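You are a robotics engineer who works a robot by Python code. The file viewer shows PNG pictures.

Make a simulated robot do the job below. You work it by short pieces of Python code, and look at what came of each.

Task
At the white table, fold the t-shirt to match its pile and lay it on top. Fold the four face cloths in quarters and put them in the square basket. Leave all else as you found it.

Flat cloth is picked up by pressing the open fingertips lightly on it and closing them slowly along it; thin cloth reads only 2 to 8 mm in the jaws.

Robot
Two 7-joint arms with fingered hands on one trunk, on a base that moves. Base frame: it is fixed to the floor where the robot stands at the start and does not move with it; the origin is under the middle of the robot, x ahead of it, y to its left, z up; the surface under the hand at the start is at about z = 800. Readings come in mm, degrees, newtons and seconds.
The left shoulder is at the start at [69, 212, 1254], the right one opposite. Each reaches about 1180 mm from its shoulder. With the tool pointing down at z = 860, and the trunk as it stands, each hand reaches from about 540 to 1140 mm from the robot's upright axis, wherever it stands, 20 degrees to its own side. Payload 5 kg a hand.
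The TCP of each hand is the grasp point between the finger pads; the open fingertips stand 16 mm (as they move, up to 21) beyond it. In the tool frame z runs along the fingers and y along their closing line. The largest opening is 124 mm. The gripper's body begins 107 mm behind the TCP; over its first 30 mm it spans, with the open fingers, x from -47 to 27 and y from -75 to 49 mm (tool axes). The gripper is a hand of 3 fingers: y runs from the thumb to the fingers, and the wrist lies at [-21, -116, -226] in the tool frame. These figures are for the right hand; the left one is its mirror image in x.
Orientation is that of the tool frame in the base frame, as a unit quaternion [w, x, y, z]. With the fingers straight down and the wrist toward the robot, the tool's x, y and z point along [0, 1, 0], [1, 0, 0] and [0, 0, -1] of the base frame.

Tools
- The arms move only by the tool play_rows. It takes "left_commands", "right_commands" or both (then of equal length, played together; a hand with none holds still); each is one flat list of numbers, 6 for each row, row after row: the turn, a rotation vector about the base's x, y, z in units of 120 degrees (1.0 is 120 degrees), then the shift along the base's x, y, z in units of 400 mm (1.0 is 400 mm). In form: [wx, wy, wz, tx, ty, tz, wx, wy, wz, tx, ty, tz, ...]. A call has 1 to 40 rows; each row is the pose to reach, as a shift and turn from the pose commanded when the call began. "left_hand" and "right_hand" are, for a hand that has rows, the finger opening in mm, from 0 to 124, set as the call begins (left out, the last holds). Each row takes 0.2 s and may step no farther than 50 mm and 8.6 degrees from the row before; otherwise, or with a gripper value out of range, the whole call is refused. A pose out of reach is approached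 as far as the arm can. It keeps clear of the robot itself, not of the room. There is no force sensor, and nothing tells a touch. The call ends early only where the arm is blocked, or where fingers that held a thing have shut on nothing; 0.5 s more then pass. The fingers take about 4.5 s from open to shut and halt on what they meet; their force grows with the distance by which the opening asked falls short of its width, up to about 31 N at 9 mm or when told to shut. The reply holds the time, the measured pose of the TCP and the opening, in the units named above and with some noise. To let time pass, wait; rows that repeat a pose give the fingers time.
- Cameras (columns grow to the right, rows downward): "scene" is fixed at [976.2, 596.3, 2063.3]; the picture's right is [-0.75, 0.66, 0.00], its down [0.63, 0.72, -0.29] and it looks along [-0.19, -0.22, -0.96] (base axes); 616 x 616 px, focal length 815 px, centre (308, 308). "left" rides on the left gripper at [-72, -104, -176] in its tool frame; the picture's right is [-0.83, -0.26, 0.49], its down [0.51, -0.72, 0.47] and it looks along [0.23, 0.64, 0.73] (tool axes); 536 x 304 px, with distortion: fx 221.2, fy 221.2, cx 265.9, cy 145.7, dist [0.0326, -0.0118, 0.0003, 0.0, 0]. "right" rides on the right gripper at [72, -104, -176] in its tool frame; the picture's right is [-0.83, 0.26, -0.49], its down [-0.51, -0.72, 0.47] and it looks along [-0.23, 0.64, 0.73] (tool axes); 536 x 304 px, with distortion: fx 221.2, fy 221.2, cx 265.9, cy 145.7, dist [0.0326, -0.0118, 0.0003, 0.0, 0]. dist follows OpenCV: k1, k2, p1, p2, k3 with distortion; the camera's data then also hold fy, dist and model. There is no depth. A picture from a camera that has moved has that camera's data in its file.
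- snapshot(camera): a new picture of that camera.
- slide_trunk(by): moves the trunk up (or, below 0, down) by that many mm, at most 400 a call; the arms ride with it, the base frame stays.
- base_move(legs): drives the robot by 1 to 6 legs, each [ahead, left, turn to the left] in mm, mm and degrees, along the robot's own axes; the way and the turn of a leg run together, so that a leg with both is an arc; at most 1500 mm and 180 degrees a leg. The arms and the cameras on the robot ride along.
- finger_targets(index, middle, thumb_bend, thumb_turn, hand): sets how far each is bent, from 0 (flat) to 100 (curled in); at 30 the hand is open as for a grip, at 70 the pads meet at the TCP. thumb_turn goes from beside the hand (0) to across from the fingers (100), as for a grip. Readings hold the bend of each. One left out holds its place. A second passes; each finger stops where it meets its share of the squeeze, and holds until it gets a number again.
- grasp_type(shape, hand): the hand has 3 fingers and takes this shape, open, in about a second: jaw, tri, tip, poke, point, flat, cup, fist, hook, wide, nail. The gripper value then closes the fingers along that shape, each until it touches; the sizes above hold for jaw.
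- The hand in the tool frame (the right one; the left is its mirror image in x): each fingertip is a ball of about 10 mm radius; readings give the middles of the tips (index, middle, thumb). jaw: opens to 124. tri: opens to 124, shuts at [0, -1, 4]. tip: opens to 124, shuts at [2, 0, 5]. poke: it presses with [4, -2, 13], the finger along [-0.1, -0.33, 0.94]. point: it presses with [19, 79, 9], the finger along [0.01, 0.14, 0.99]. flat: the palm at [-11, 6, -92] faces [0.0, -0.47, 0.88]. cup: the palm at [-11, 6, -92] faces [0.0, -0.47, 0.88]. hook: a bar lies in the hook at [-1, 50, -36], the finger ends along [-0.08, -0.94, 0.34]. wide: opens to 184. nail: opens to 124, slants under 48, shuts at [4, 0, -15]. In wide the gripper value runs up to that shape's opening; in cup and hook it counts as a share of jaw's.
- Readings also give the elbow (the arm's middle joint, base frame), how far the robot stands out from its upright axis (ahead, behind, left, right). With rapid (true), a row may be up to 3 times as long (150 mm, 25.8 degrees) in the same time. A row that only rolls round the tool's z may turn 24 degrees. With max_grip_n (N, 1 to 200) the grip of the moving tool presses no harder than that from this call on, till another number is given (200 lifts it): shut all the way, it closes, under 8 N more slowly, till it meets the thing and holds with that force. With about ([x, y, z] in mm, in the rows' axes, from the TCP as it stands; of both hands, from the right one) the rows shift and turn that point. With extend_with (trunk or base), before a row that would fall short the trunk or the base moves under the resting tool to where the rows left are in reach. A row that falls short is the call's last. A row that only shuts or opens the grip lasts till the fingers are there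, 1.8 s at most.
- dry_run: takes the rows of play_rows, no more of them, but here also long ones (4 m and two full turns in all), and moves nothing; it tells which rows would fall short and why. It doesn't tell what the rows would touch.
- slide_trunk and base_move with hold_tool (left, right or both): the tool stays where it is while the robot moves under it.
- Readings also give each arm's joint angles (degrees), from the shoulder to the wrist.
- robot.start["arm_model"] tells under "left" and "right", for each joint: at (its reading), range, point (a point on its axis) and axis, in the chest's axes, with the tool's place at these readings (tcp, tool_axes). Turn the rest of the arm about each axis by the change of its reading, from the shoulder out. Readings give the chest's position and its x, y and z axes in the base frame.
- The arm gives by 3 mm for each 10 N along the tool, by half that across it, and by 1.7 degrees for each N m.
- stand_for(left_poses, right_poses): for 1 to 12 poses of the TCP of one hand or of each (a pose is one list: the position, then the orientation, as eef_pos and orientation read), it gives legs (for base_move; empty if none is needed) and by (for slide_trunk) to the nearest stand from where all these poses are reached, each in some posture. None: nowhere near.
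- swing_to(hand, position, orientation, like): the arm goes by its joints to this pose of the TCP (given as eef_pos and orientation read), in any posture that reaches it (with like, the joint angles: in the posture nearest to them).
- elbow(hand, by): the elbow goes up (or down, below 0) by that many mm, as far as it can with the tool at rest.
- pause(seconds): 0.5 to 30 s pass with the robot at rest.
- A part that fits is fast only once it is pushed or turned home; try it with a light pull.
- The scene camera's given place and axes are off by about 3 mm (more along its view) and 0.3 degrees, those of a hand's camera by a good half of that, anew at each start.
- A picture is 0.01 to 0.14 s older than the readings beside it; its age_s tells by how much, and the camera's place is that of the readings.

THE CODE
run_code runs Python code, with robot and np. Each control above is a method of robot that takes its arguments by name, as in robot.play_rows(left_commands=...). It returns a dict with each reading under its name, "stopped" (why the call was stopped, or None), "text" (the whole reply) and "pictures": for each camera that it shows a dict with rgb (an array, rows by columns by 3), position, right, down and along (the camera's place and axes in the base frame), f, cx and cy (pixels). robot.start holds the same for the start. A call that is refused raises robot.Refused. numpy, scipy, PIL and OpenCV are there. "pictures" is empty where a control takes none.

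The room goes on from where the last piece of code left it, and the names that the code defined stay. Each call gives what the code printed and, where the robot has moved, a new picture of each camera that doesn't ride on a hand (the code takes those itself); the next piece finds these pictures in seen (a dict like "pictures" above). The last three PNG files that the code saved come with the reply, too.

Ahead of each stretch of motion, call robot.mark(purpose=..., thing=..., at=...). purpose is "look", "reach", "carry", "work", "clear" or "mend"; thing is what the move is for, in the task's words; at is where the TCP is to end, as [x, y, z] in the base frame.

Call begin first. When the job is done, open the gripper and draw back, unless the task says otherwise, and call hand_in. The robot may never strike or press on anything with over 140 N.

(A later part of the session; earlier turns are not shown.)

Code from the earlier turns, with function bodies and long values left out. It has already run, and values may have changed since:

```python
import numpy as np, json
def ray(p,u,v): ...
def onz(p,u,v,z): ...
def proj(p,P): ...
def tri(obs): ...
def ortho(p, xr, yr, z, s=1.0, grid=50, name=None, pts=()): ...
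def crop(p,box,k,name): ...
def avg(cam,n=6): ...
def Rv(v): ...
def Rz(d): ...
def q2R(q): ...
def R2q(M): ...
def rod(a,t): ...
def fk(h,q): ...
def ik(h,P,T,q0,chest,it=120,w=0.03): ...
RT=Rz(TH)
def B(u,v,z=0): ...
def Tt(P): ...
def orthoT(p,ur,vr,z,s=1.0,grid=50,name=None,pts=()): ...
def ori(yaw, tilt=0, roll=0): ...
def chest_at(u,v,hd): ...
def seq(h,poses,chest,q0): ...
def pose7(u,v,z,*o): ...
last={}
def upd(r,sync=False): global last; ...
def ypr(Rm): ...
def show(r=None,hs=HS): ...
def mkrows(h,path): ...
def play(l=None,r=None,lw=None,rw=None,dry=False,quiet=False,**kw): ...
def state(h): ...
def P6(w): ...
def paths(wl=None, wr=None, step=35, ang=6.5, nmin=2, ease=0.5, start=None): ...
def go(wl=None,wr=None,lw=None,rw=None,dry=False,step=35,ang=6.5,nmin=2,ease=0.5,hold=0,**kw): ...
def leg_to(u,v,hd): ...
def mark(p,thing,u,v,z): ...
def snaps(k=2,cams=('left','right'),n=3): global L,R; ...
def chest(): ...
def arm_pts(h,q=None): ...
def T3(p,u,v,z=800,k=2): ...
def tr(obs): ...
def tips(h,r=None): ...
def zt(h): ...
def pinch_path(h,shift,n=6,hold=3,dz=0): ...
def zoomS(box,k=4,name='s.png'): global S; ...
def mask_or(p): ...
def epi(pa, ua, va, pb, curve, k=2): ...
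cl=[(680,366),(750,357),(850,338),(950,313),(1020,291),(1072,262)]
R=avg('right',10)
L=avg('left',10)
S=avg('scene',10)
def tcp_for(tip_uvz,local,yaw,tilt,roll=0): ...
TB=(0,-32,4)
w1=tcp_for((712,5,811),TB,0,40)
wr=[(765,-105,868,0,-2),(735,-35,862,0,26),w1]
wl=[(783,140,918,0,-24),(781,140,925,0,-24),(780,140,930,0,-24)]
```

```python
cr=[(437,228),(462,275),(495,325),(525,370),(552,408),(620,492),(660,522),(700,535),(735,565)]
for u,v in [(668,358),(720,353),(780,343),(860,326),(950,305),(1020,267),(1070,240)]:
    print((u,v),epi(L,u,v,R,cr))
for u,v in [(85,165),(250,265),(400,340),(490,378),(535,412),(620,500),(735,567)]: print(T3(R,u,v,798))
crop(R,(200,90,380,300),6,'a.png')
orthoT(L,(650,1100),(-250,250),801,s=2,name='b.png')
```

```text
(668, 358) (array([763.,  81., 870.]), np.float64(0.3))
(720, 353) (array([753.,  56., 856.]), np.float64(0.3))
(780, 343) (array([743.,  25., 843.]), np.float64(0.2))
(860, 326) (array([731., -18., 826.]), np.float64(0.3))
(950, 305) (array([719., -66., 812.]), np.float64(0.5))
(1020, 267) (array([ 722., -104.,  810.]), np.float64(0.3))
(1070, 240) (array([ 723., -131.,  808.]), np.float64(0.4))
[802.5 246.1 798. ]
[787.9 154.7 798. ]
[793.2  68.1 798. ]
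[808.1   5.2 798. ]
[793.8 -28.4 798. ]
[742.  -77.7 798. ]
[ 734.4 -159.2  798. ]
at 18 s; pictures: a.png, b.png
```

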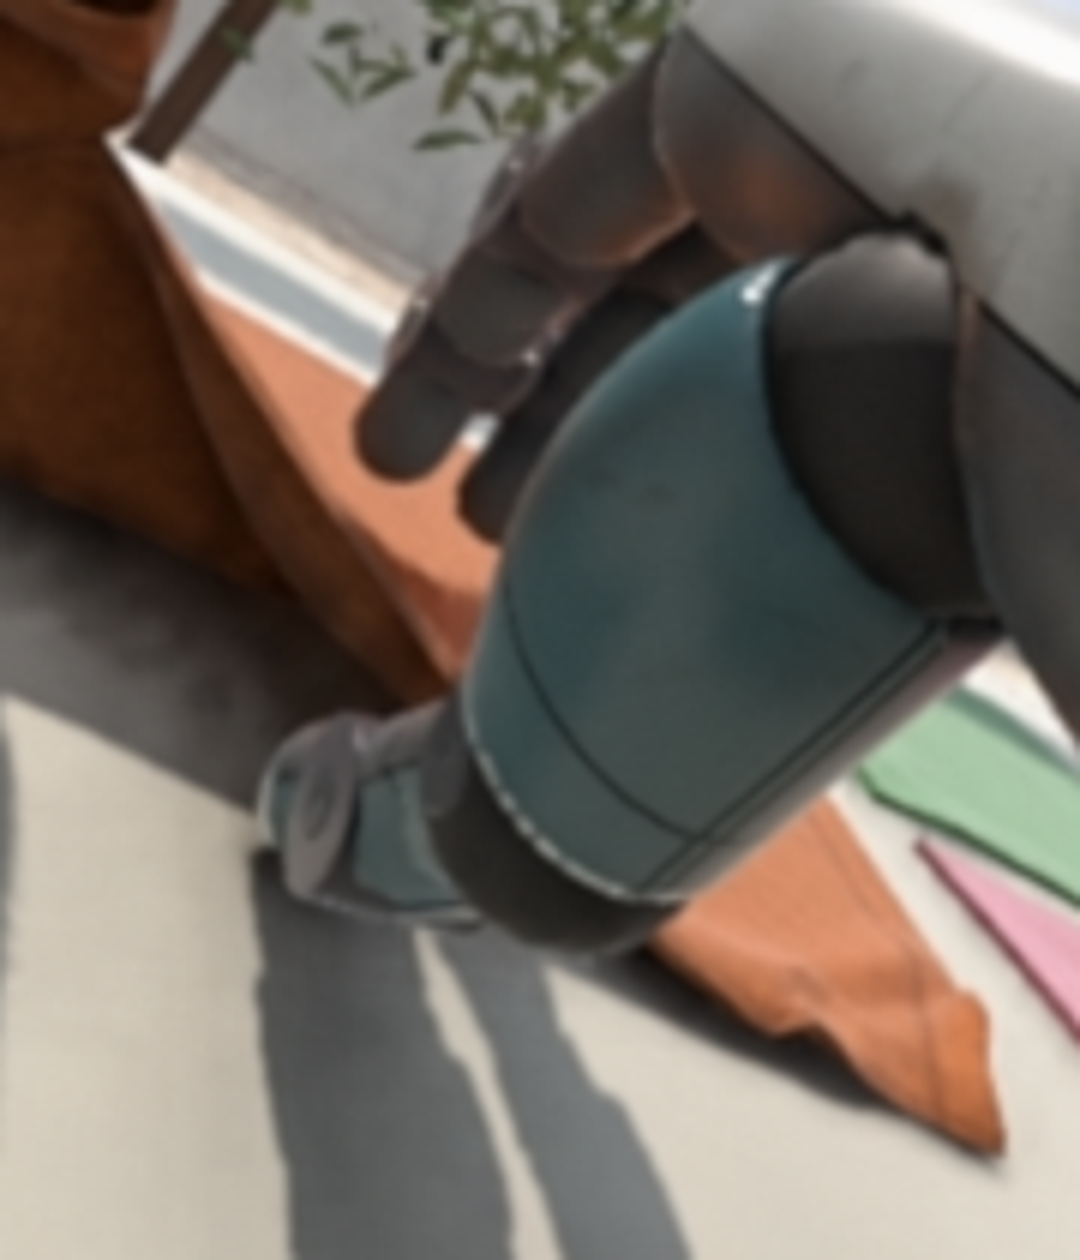

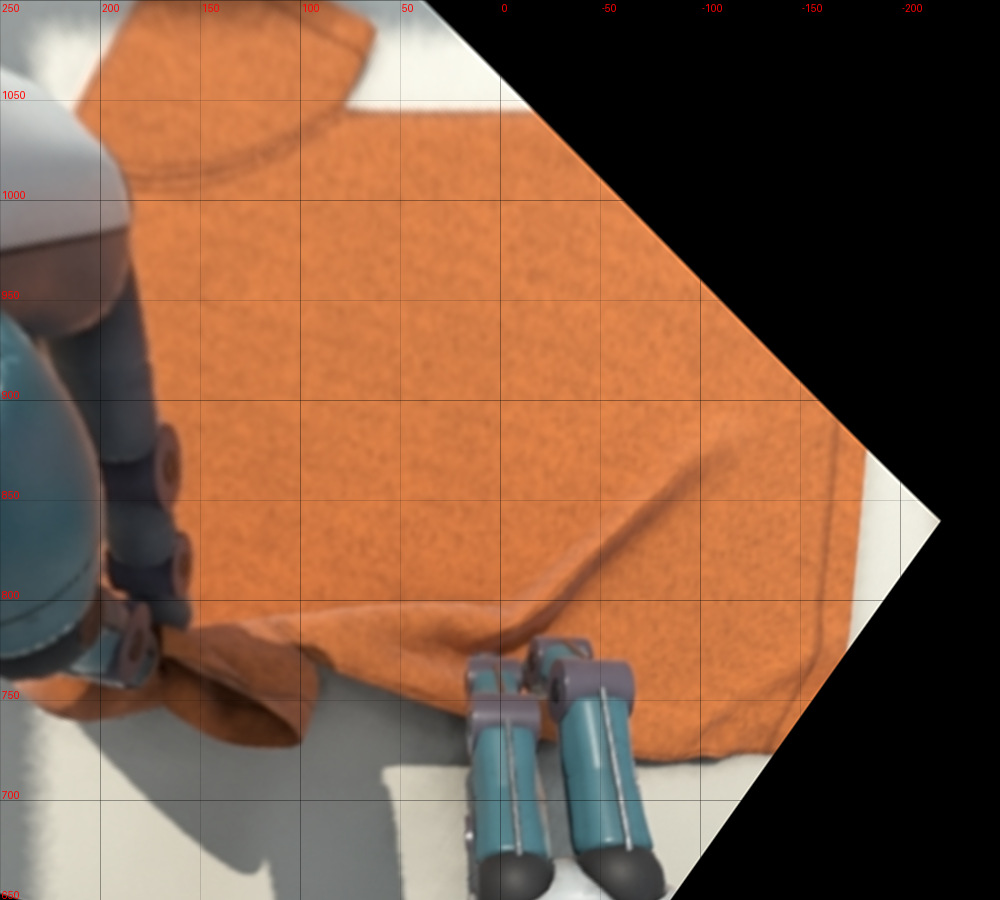

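```python
wr=[tcp_for(p,TB,0,40) for p in [(748,0,811),(758,-25,811),(754,-80,811),(752,-135,811)]]
mark('reach','t-shirt',*wr[-1][:3])
x=go(None,wr,step=16,ease=0.3)
snaps(); zoomS((100,130,400,380),4)
print([Tt(t).round(1) for t in tips('right')])
```

```text
t 20.7 stopped None robot [106.   2.] -0.2 chest z 1262.3
  right [ 774.1 -133.3  835.3] [-0.2 39.8 -0. ] err [0.2 1.7 0.7] w 44.6 bend [56.0, 55.0, 56.0, 100.0] 
     tips [[8.4, 32.6, 4.2], [-16.5, 31.3, 3.8], [-0.4, -32.6, 3.8]] q [  88.   51. -105.  126.  -27.  -80.  106.]
[array([ 801.9, -125. ,  853. ]), array([ 800.5, -149.9,  852.4]), array([ 751.5, -133.6,  811.5])]
at 21 s; pictures: scene, left.png, right.png, s.png
```

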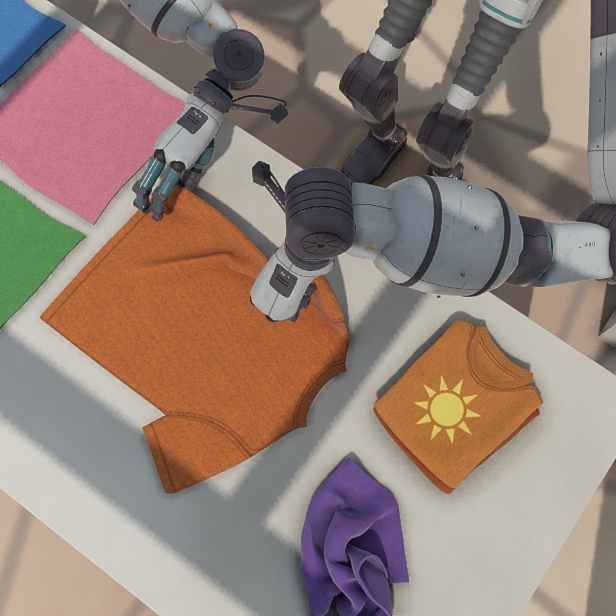

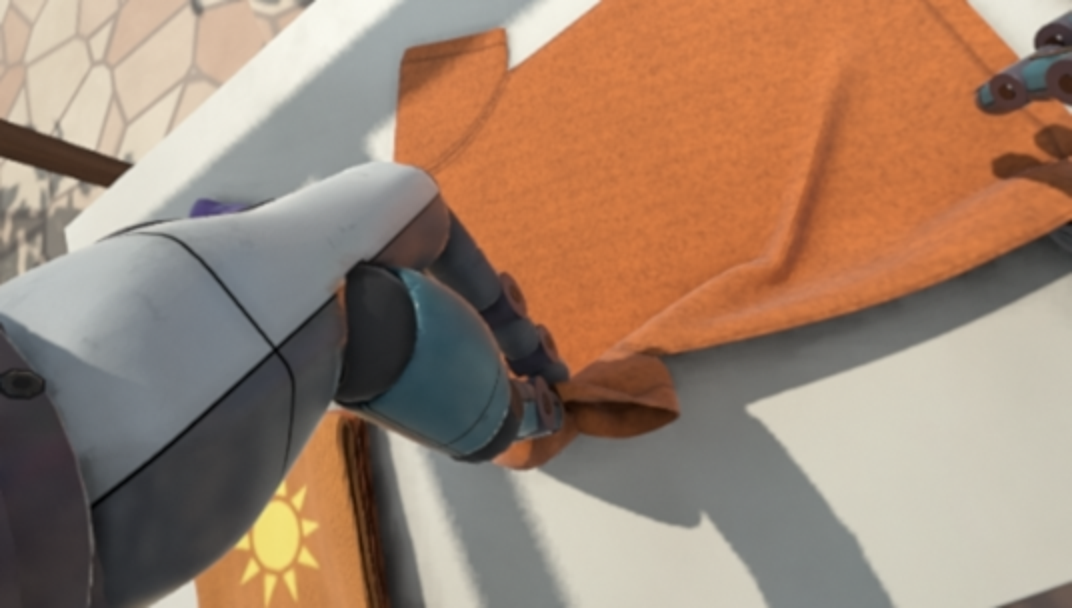

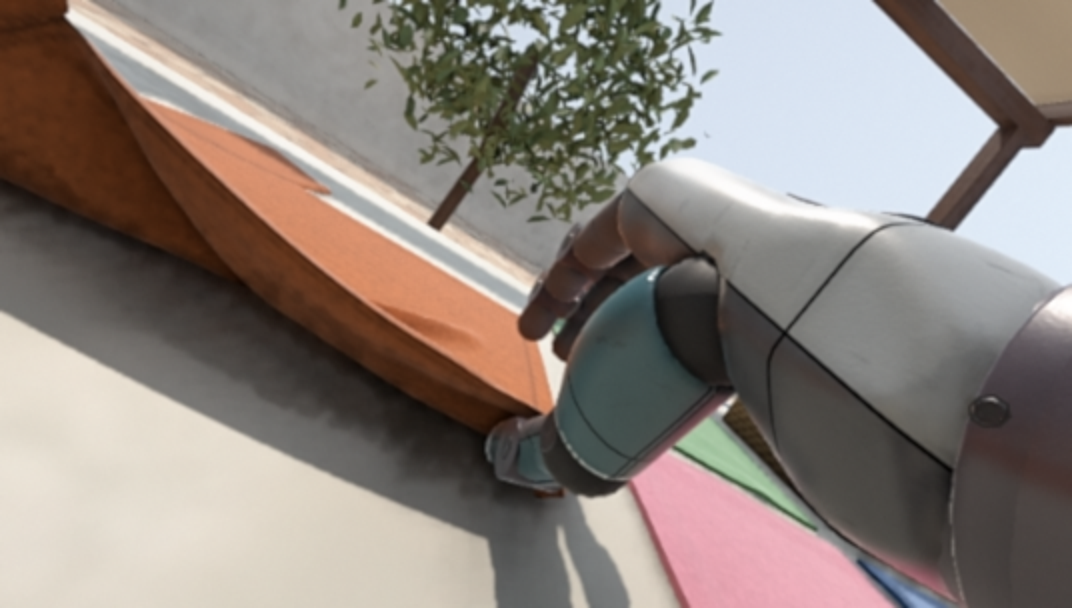

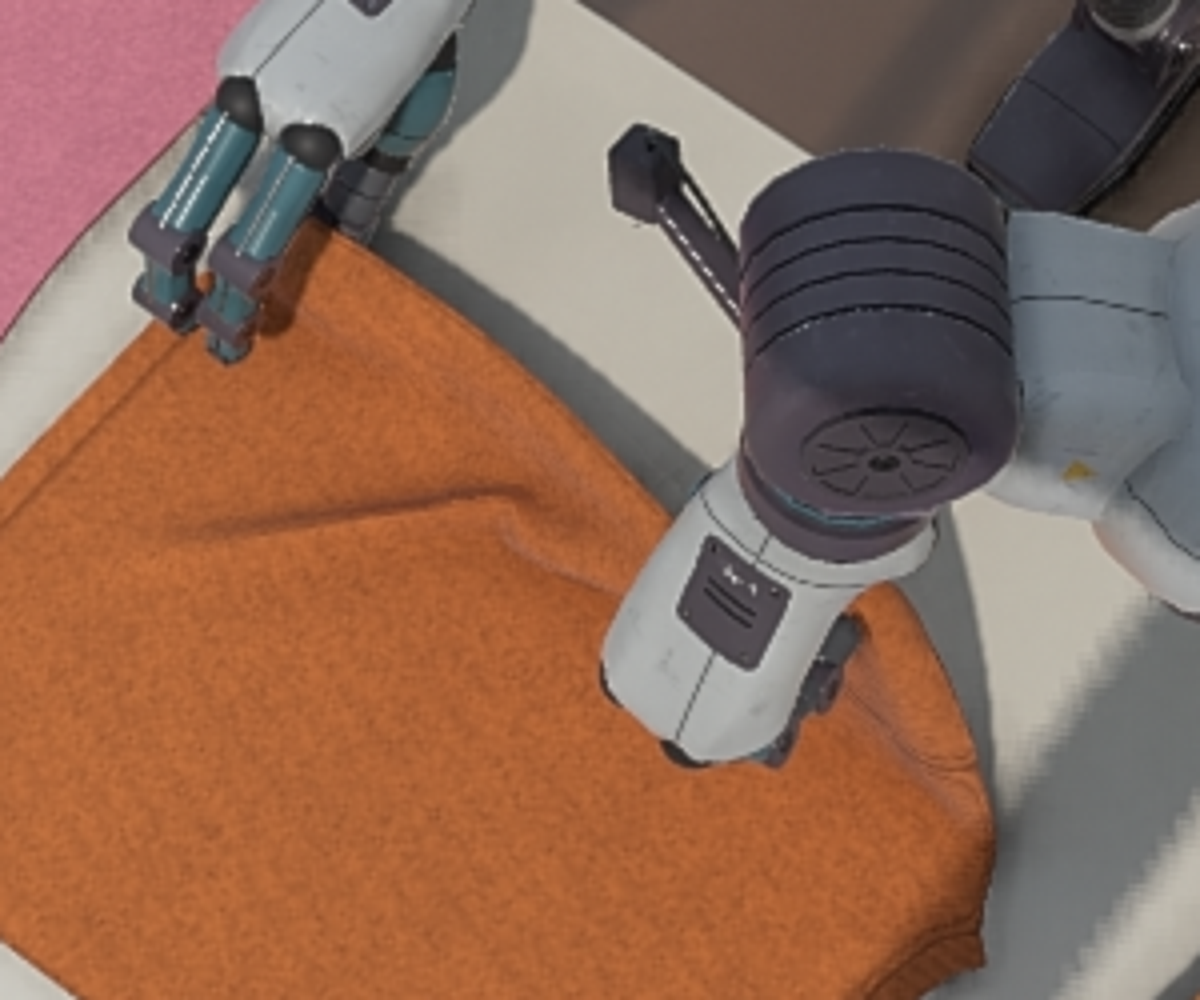

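```python
def TS(u,v,z,box=(0,0),k=1): return Tt(onz(S,box[0]+(u+.5)/k-.5,box[1]+(v+.5)/k-.5,z)).round(1)
print(TS(345,235,828,(100,130),4),TS(320,220,828,(100,130),4),TS(450,300,822,(100,130),4))
def gap(h):
    t=np.array(last[h+'_fingertips']); return np.linalg.norm(t[:2]-t[2],axis=1).round(1)
s=state('right')
w=[list(s+np.array([-2,0,-3,0,0,0])),list(s+np.array([-4,0,-6,0,0,0]))]
x=go(None,w,rw=0,nmin=3,hold=3)
print(gap('left'),gap('right'))
snaps(); zoomS((100,130,400,380),4)
```

```text
[ 733.5 -132.4  828. ] [ 734.3 -145.1  828. ] [729.3 -81.5 822. ]
t 22.7 stopped None robot [106.   2.] -0.2 chest z 1262.3
  right [ 769.9 -133.6  828.9] [-0.2 39.8 -0. ] err [-0.   1.4  0.3] w 0.0 bend [70.0, 71.0, 69.0, 100.0] 
     tips [[7.7, 5.8, 5.7], [-15.9, 4.6, 4.9], [-0.4, -13.7, 4.0]] q [  87.   51. -105.  125.  -28.  -80.  106.]
[20. 21.] [21.2 24. ]
at 23 s; pictures: scene, left.png, right.png, s.png
```

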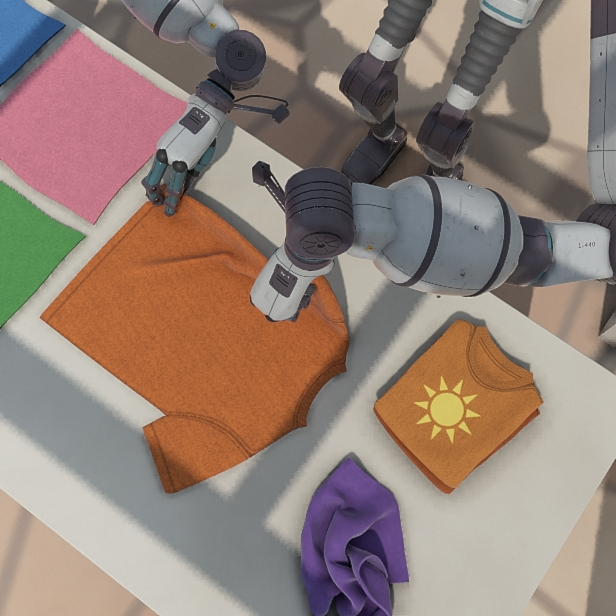

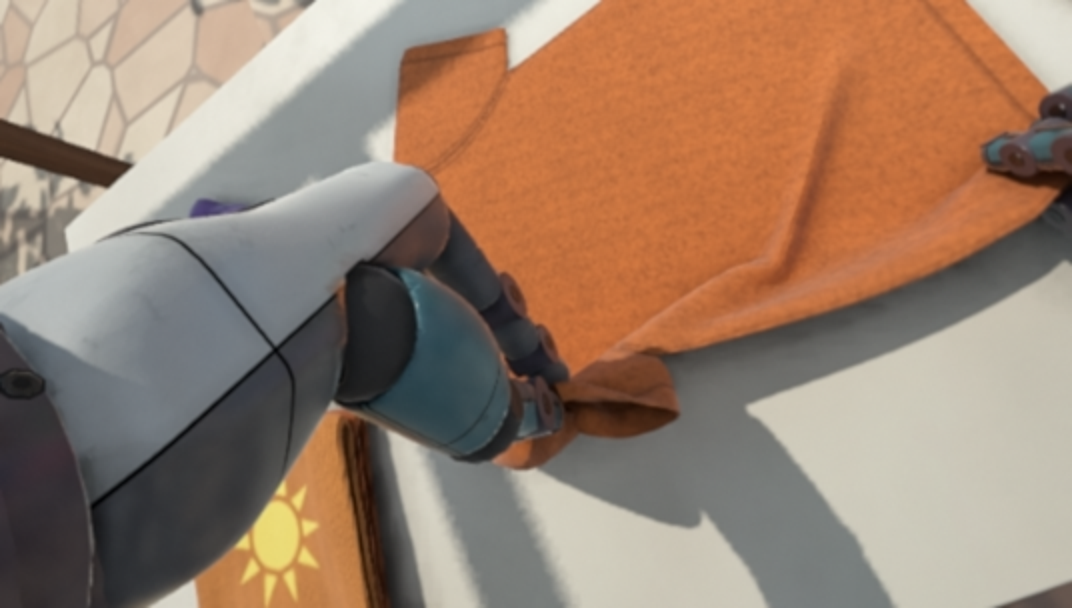

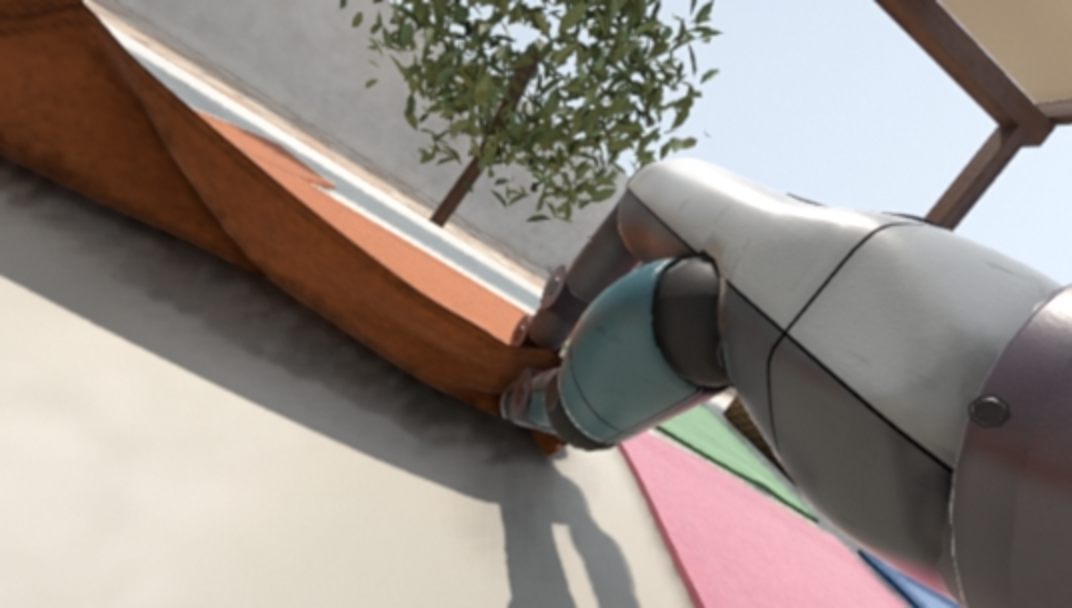

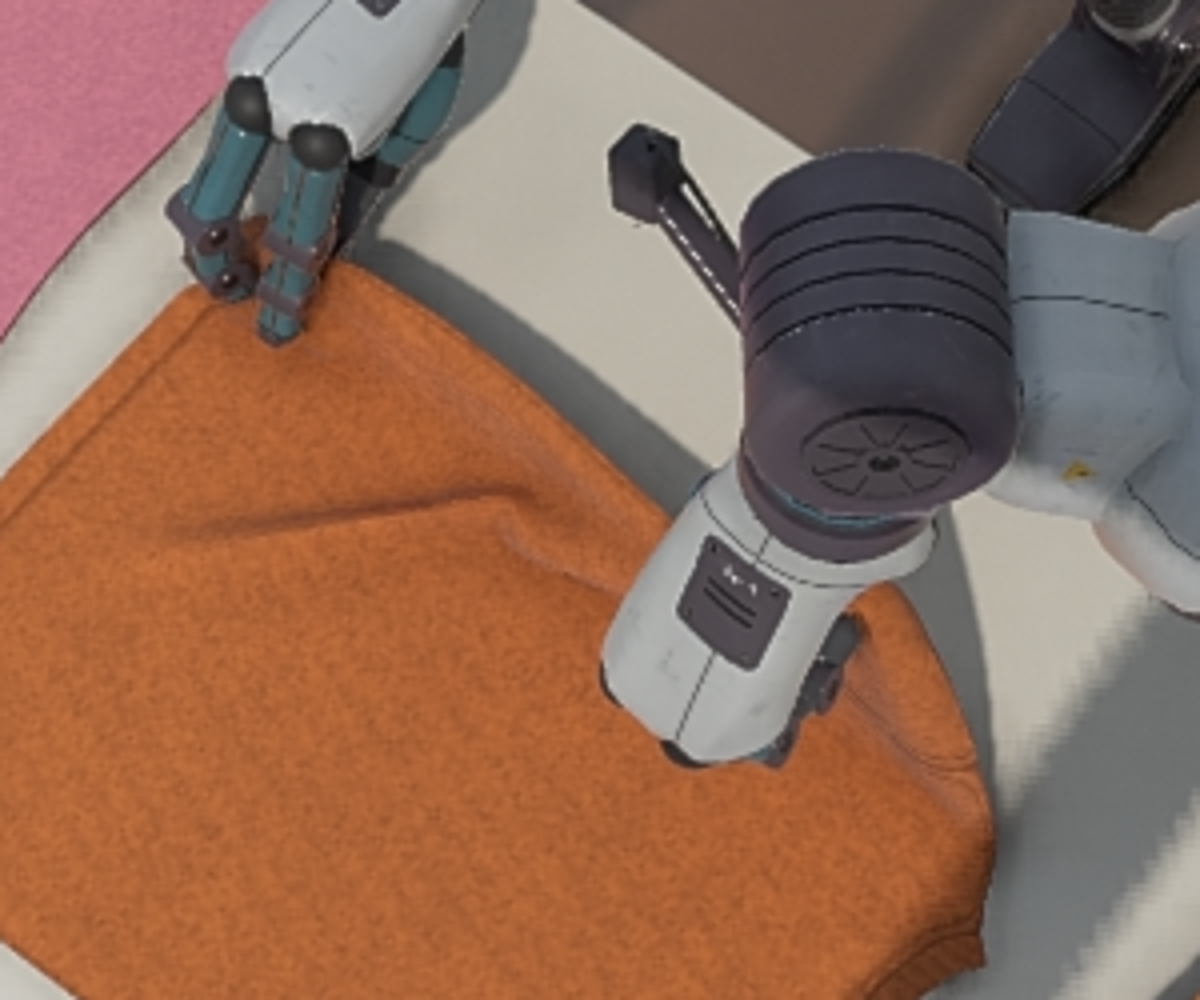

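```python
wl=[(788,140,930,0,-27),(820,140,916,3,-35),(866,139,880,7,-45),(898,138,838,10,-52)]
wr=[(765,-150,840,0,20),(785,-160,850,0,-5),(812,-162,843,0,-28),(833,-160,827,0,-46)]
mark('work','t-shirt',898,138,838)
d=go(wl,wr,dry=True,step=22)
if 'every row is in reach' in d['text']:
    x=go(wl,wr,step=22)
    print(gap('left'),gap('right'))
    snaps(); S=avg('scene',3); orthoT(S,(650,1200),(-300,320),803,s=1.8,name='s.png')
```

```text
every row is in reach
left fingertips at the last pose, as now bent (base frame): [[849.0, 321.0, 831.0], [837.0, 346.0, 834.0], [837.0, 328.0, 844.0]]
right fingertips at the last pose, as now bent (base frame): [[845.0, 35.0, 820.0], [849.0, 8.0, 825.0], [838.0, 23.0, 832.0]]
t 27.4 stopped None robot [106.   2.] -0.2 chest z 1261.9
  left [898.1 138.9 837.5] [  9.8 -51.9  -0.4] err [ 0.1  0.9 -0.5] w 0.0 bend [70.0, 72.0, 70.0, 100.0] 
     tips [[-9.2, 4.7, 4.5], [18.8, 1.1, 3.9], [2.2, -11.7, 3.9]] q [  90.   22.  -59.   58.   68. -104.   40.]
  right [ 833.4 -158.8  826.2] [ -0.1 -46.3  -0.1] err [ 0.4  1.2 -0.8] w 0.0 bend [69.0, 72.0, 70.0, 100.0] 
     tips [[9.2, 4.5, 5.7], [-16.7, 0.0, 3.7], [0.6, -10.1, 3.8]] q [106.  34. -98.  78.  91. -82.  43.]
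[20. 21.] [17.1 20. ]
at 29 s; pictures: scene, left.png, right.png, s.png
```

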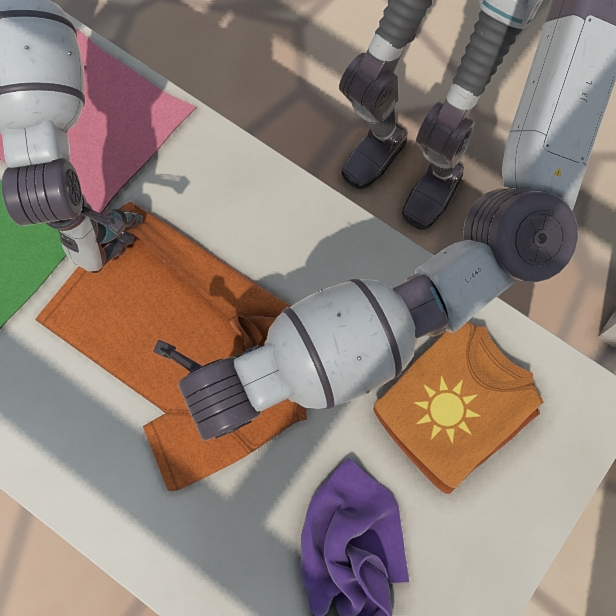

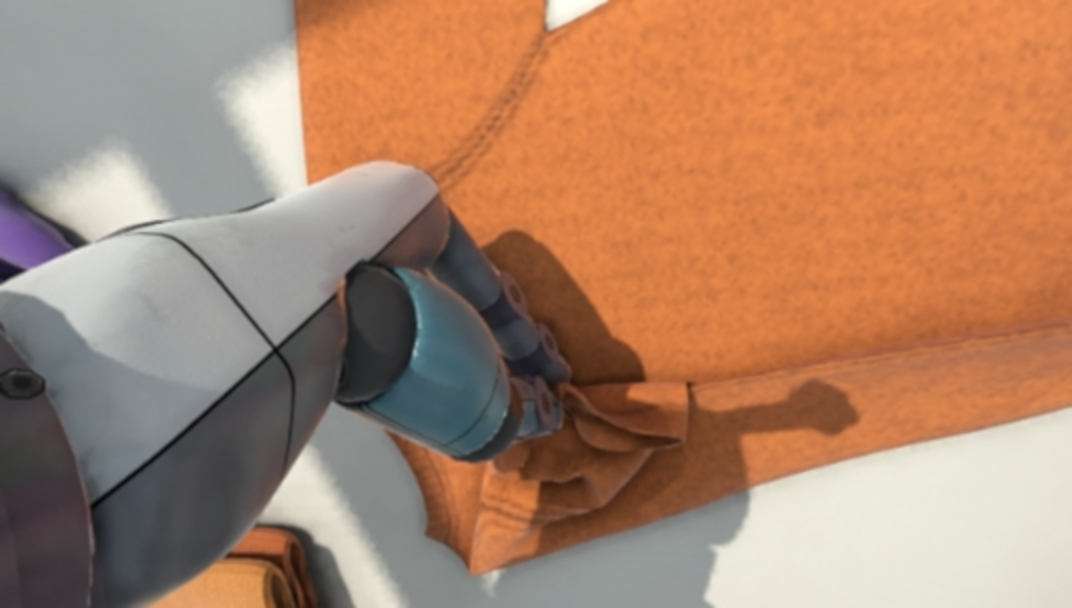

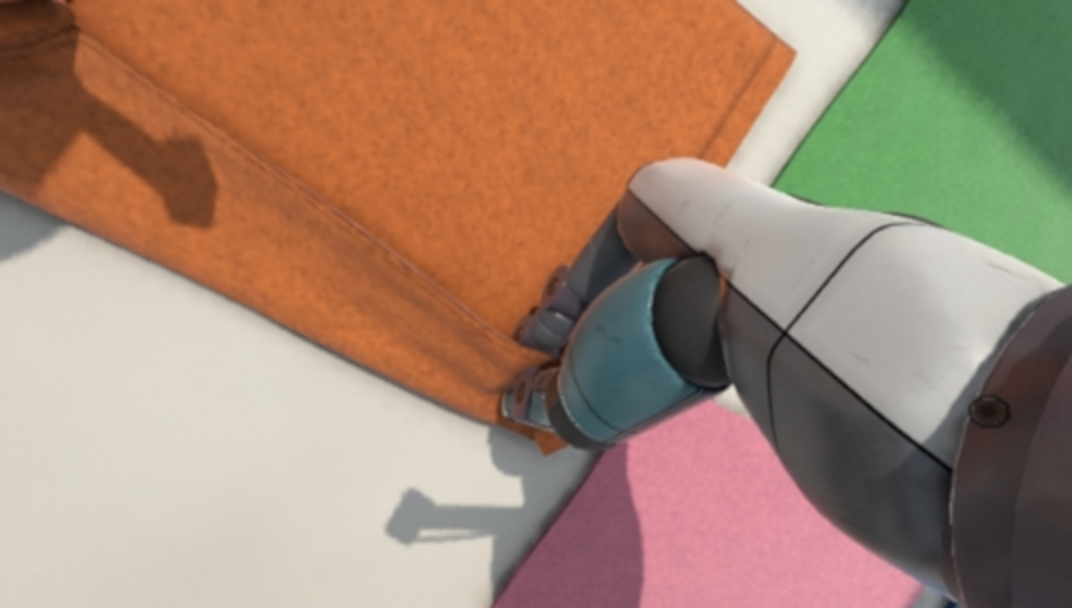

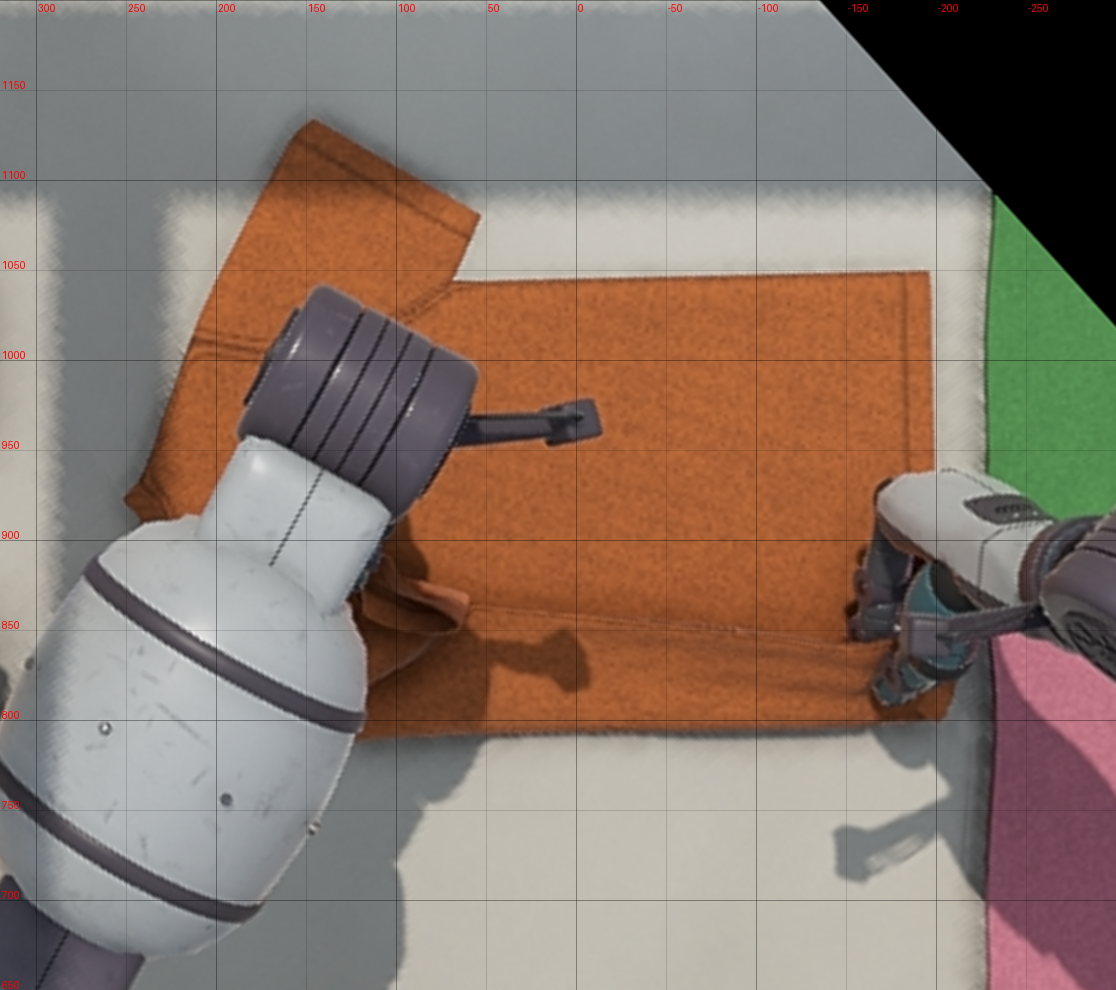

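```python
wl=[(904,138,842,10,-50),(935,137,850,11,-42),(990,135,880,12,-25),(1050,134,900,13,-8)]
wr=[(838,-160,834,0,-45),(862,-160,850,0,-43),(905,-165,875,0,-39),(950,-170,895,0,-35)]
mark('clear','t-shirt',1050,134,900)
l,r=paths(wl,wr,step=22,ease=0.8)
d=play(l,r,dry=True)
if 'every row is in reach' in d['text']:
    x=play(l,r,lw=44,rw=44)
    snaps(); S=avg('scene',3); orthoT(S,(650,1200),(-300,320),803,s=1.8,name='s.png')
```

```text
every row is in reach
left fingertips at the last pose, as now bent (base frame): [[1003.0, 352.0, 894.0], [989.0, 376.0, 895.0], [985.0, 356.0, 897.0]]
right fingertips at the last pose, as now bent (base frame): [[963.0, 51.0, 888.0], [966.0, 24.0, 892.0], [954.0, 39.0, 898.0]]
t 32.1 stopped None robot [106.   2.] -0.2 chest z 1262.6
  left [1050.   135.   899.3] [12.9 -7.9 -0.2] err [ 0.   1.  -0.7] w 44.5 bend [56.0, 55.0, 56.0, 100.0] 
     tips [[-8.1, 31.7, 4.6], [14.0, 32.2, 4.2], [-0.4, -33.2, 4.4]] q [ 94.  25. -64.  69.  43. -79.  52.]
  right [ 949.9 -169.   895.1] [ -0.2 -35.3  -0.2] err [-0.1  1.   0.1] w 43.7 bend [56.0, 56.0, 56.0, 100.0] 
     tips [[7.6, 31.3, 4.1], [-15.4, 31.2, 5.1], [0.2, -33.5, 4.0]] q [111.  30. -94.  65.  88. -80.  36.]
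at 32 s; pictures: scene, left.png, right.png, s.png
```

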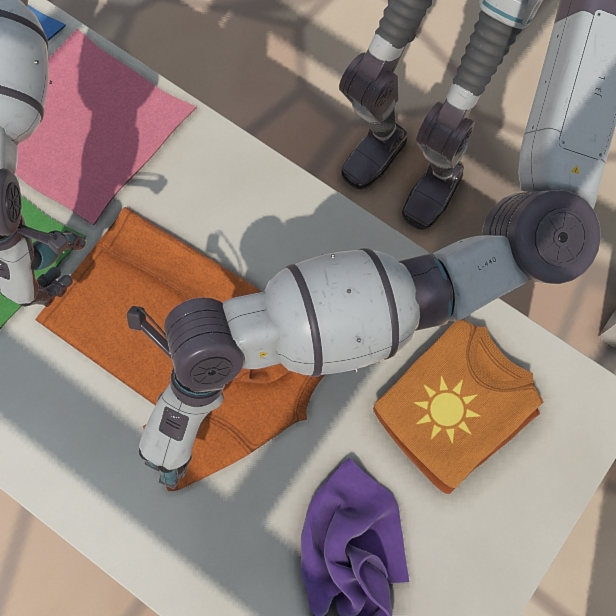

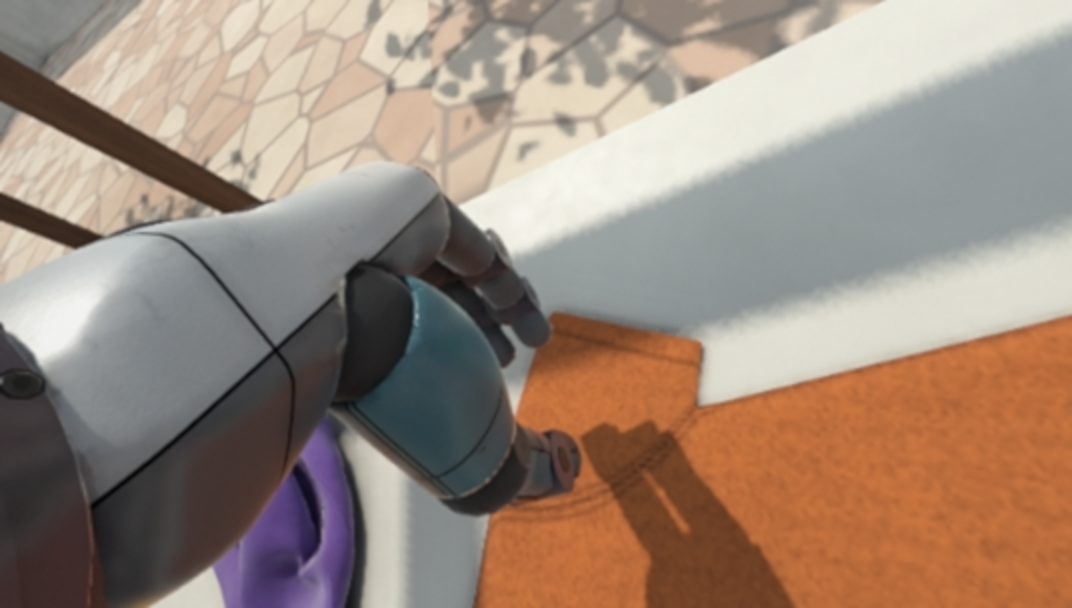

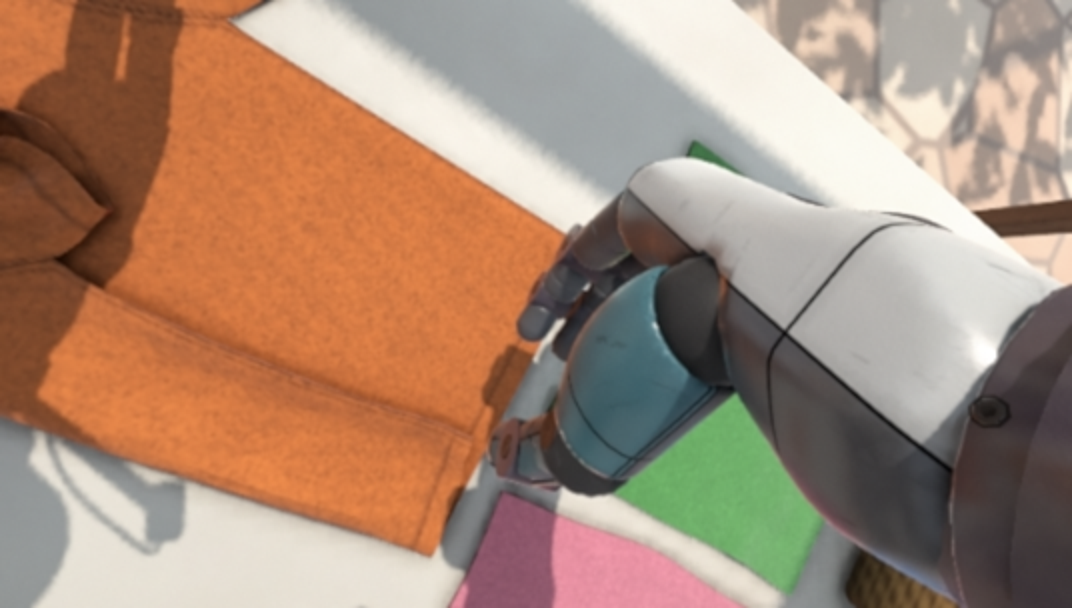

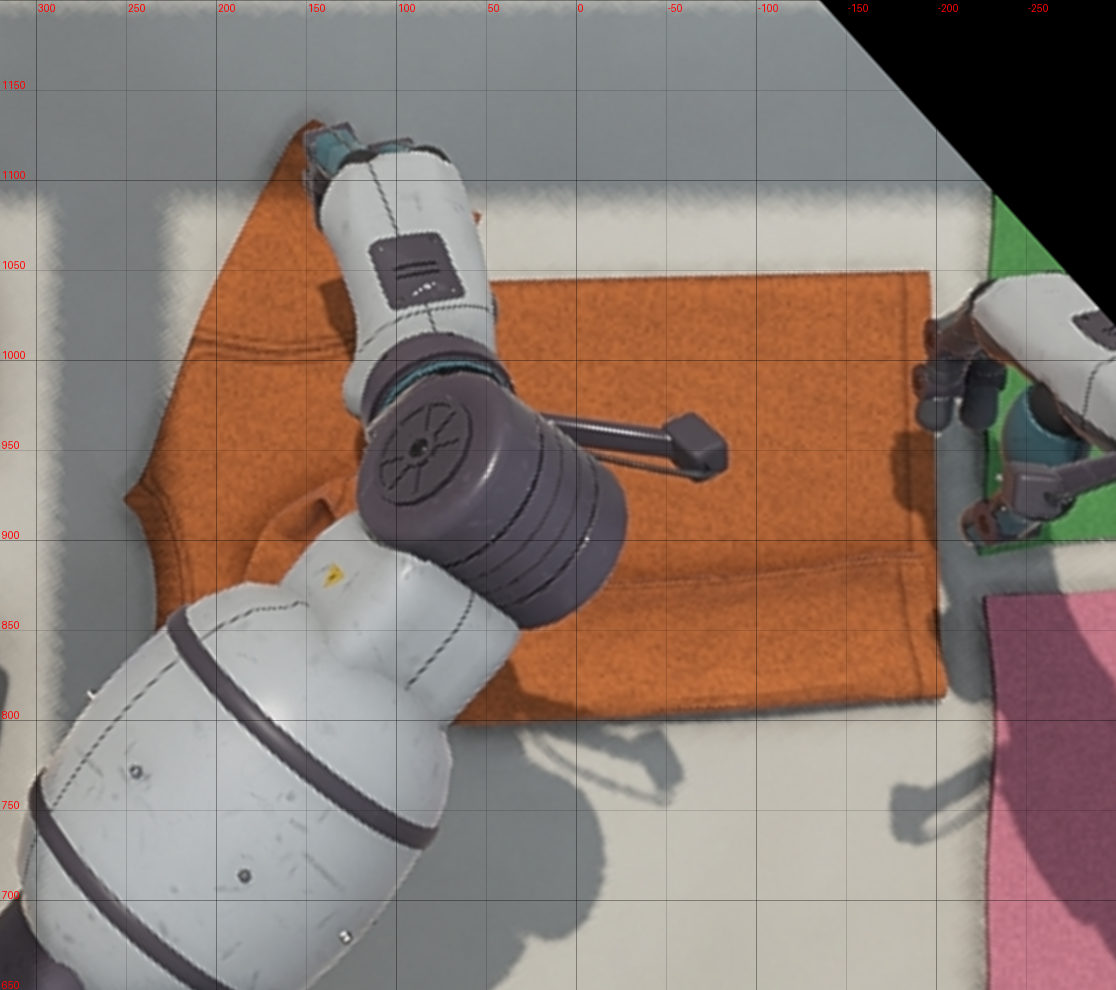

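```python
print('tip',T3(L,554,312,806),'corner',T3(L,702,343,806),'armpit',T3(L,697,407,804),'edge',T3(L,1070,315,803))
print('R armpit',T3(R,230,20,801),'edge',T3(R,565,232,800),'fold',T3(R,432,555,803),'flap',T3(R,470,440,806))
orthoT(R,(700,1250),(-750,200),801,s=1.3,name='a.png')
```

```text
tip [1128.8  150.4  806. ] corner [1076.2   57.9  806. ] armpit [1040.1   72.4  804. ] edge [1044.5  -98.3  803. ]
R armpit [1039.5   66.1  801. ] edge [1045.  -167.4  800. ] fold [ 812.2 -198.   803. ] flap [ 889.2 -180.8  806. ]
at 32 s; pictures: a.png
```

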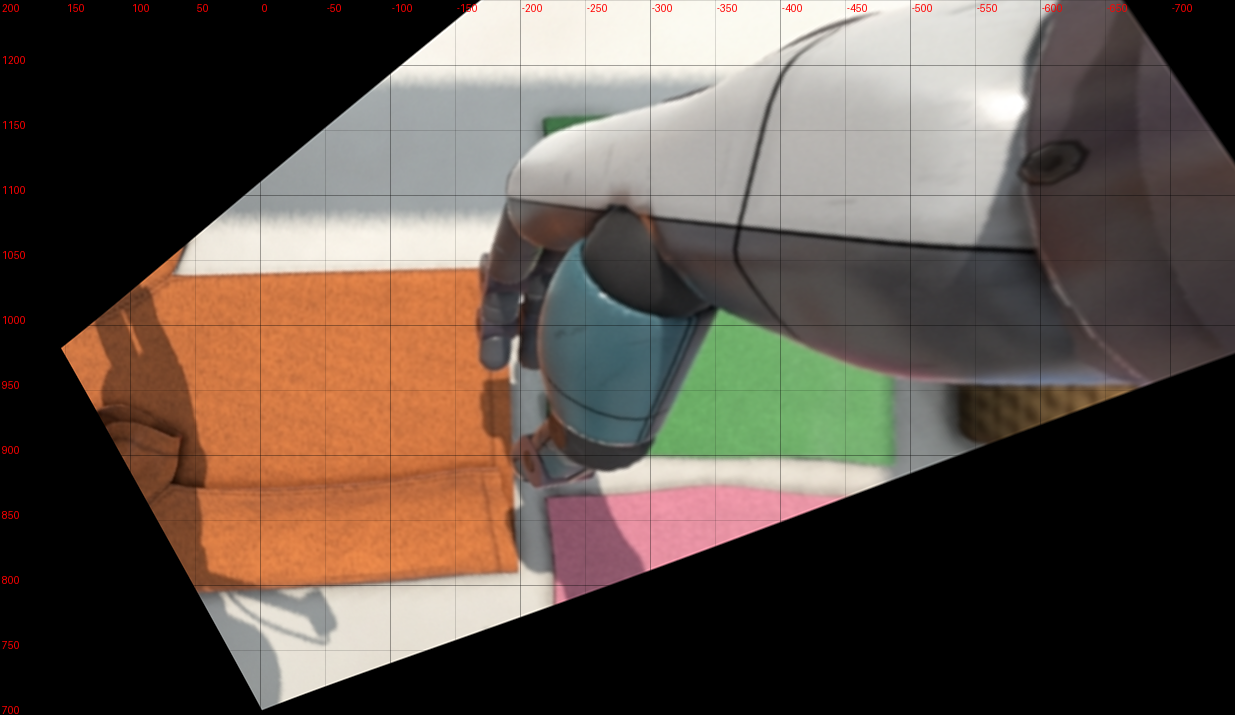

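```python
mark('reach','t-shirt',1083,136.5,817)
x=go([(1076,136,860,14,-2),(1083,136.5,828,14,0),(1083,136.5,817,14,0)],None,step=16,ease=0.9)
print(zt('left'))
snaps(cams=('left',));
```

```text
t 34.0 stopped None robot [106.   2.] -0.2 chest z 1263.0
  left [1082.6  137.1  821.1] [14. -0.  0.] err [-0.4  0.6  4.1] w 44.6 bend [56.0, 56.0, 55.0, 100.0] 
     tips [[-8.1, 31.7, 4.6], [14.0, 32.2, 4.2], [-0.2, -32.7, 3.8]] q [ 89.  22. -67.  64.  33. -67.  57.]
[816.5, 816.9, 817.3]
at 34 s; pictures: scene, left.png
```

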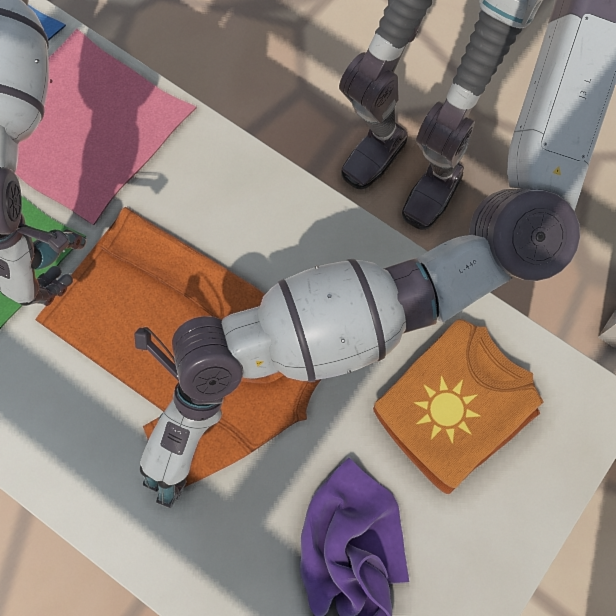

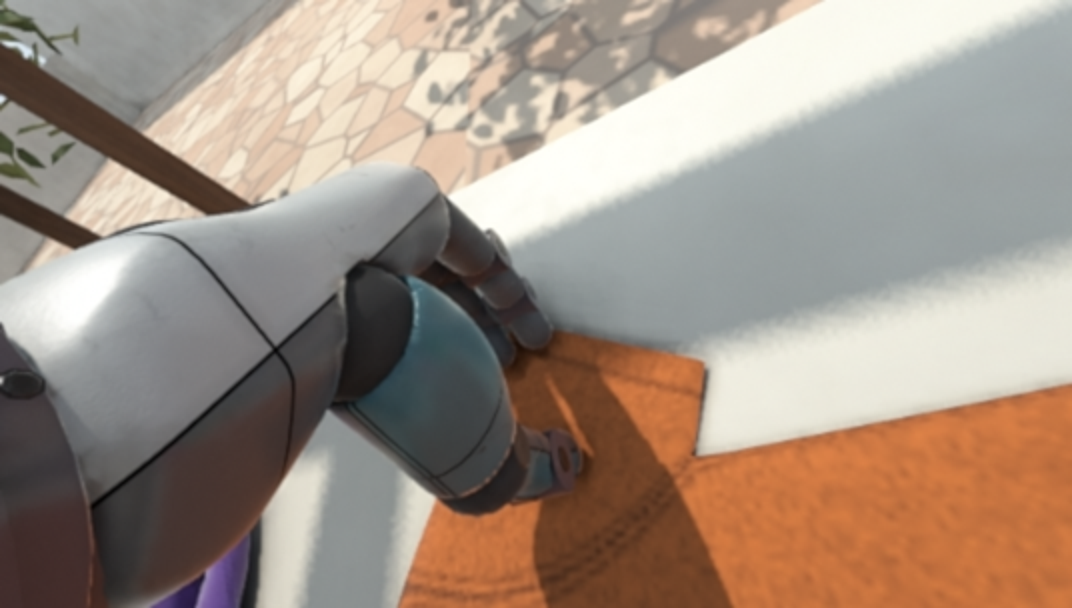

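```python
mark('work','t-shirt',1063,131,818)
x=play(pinch_path('left',-21,n=5,hold=3,dz=1.0),None,lw=0)
print(gap('left'))
snaps(); S=avg('scene',3); orthoT(S,(650,1200),(-300,320),803,s=1.8,name='s.png')
```

```text
t 36.0 stopped None robot [106.   2.] -0.2 chest z 1262.9
  left [1062.9  132.   821.8] [14.   0.1 -0.1] err [0.2 0.6 3.8] w 0.0 bend [68.0, 71.0, 70.0, 100.0] 
     tips [[-8.1, 7.6, 5.5], [14.9, 5.1, 4.9], [1.0, -12.5, 5.3]] q [ 88.  24. -66.  69.  32. -69.  59.]
[22.1 22.4]
at 38 s; pictures: scene, left.png, right.png, s.png
```

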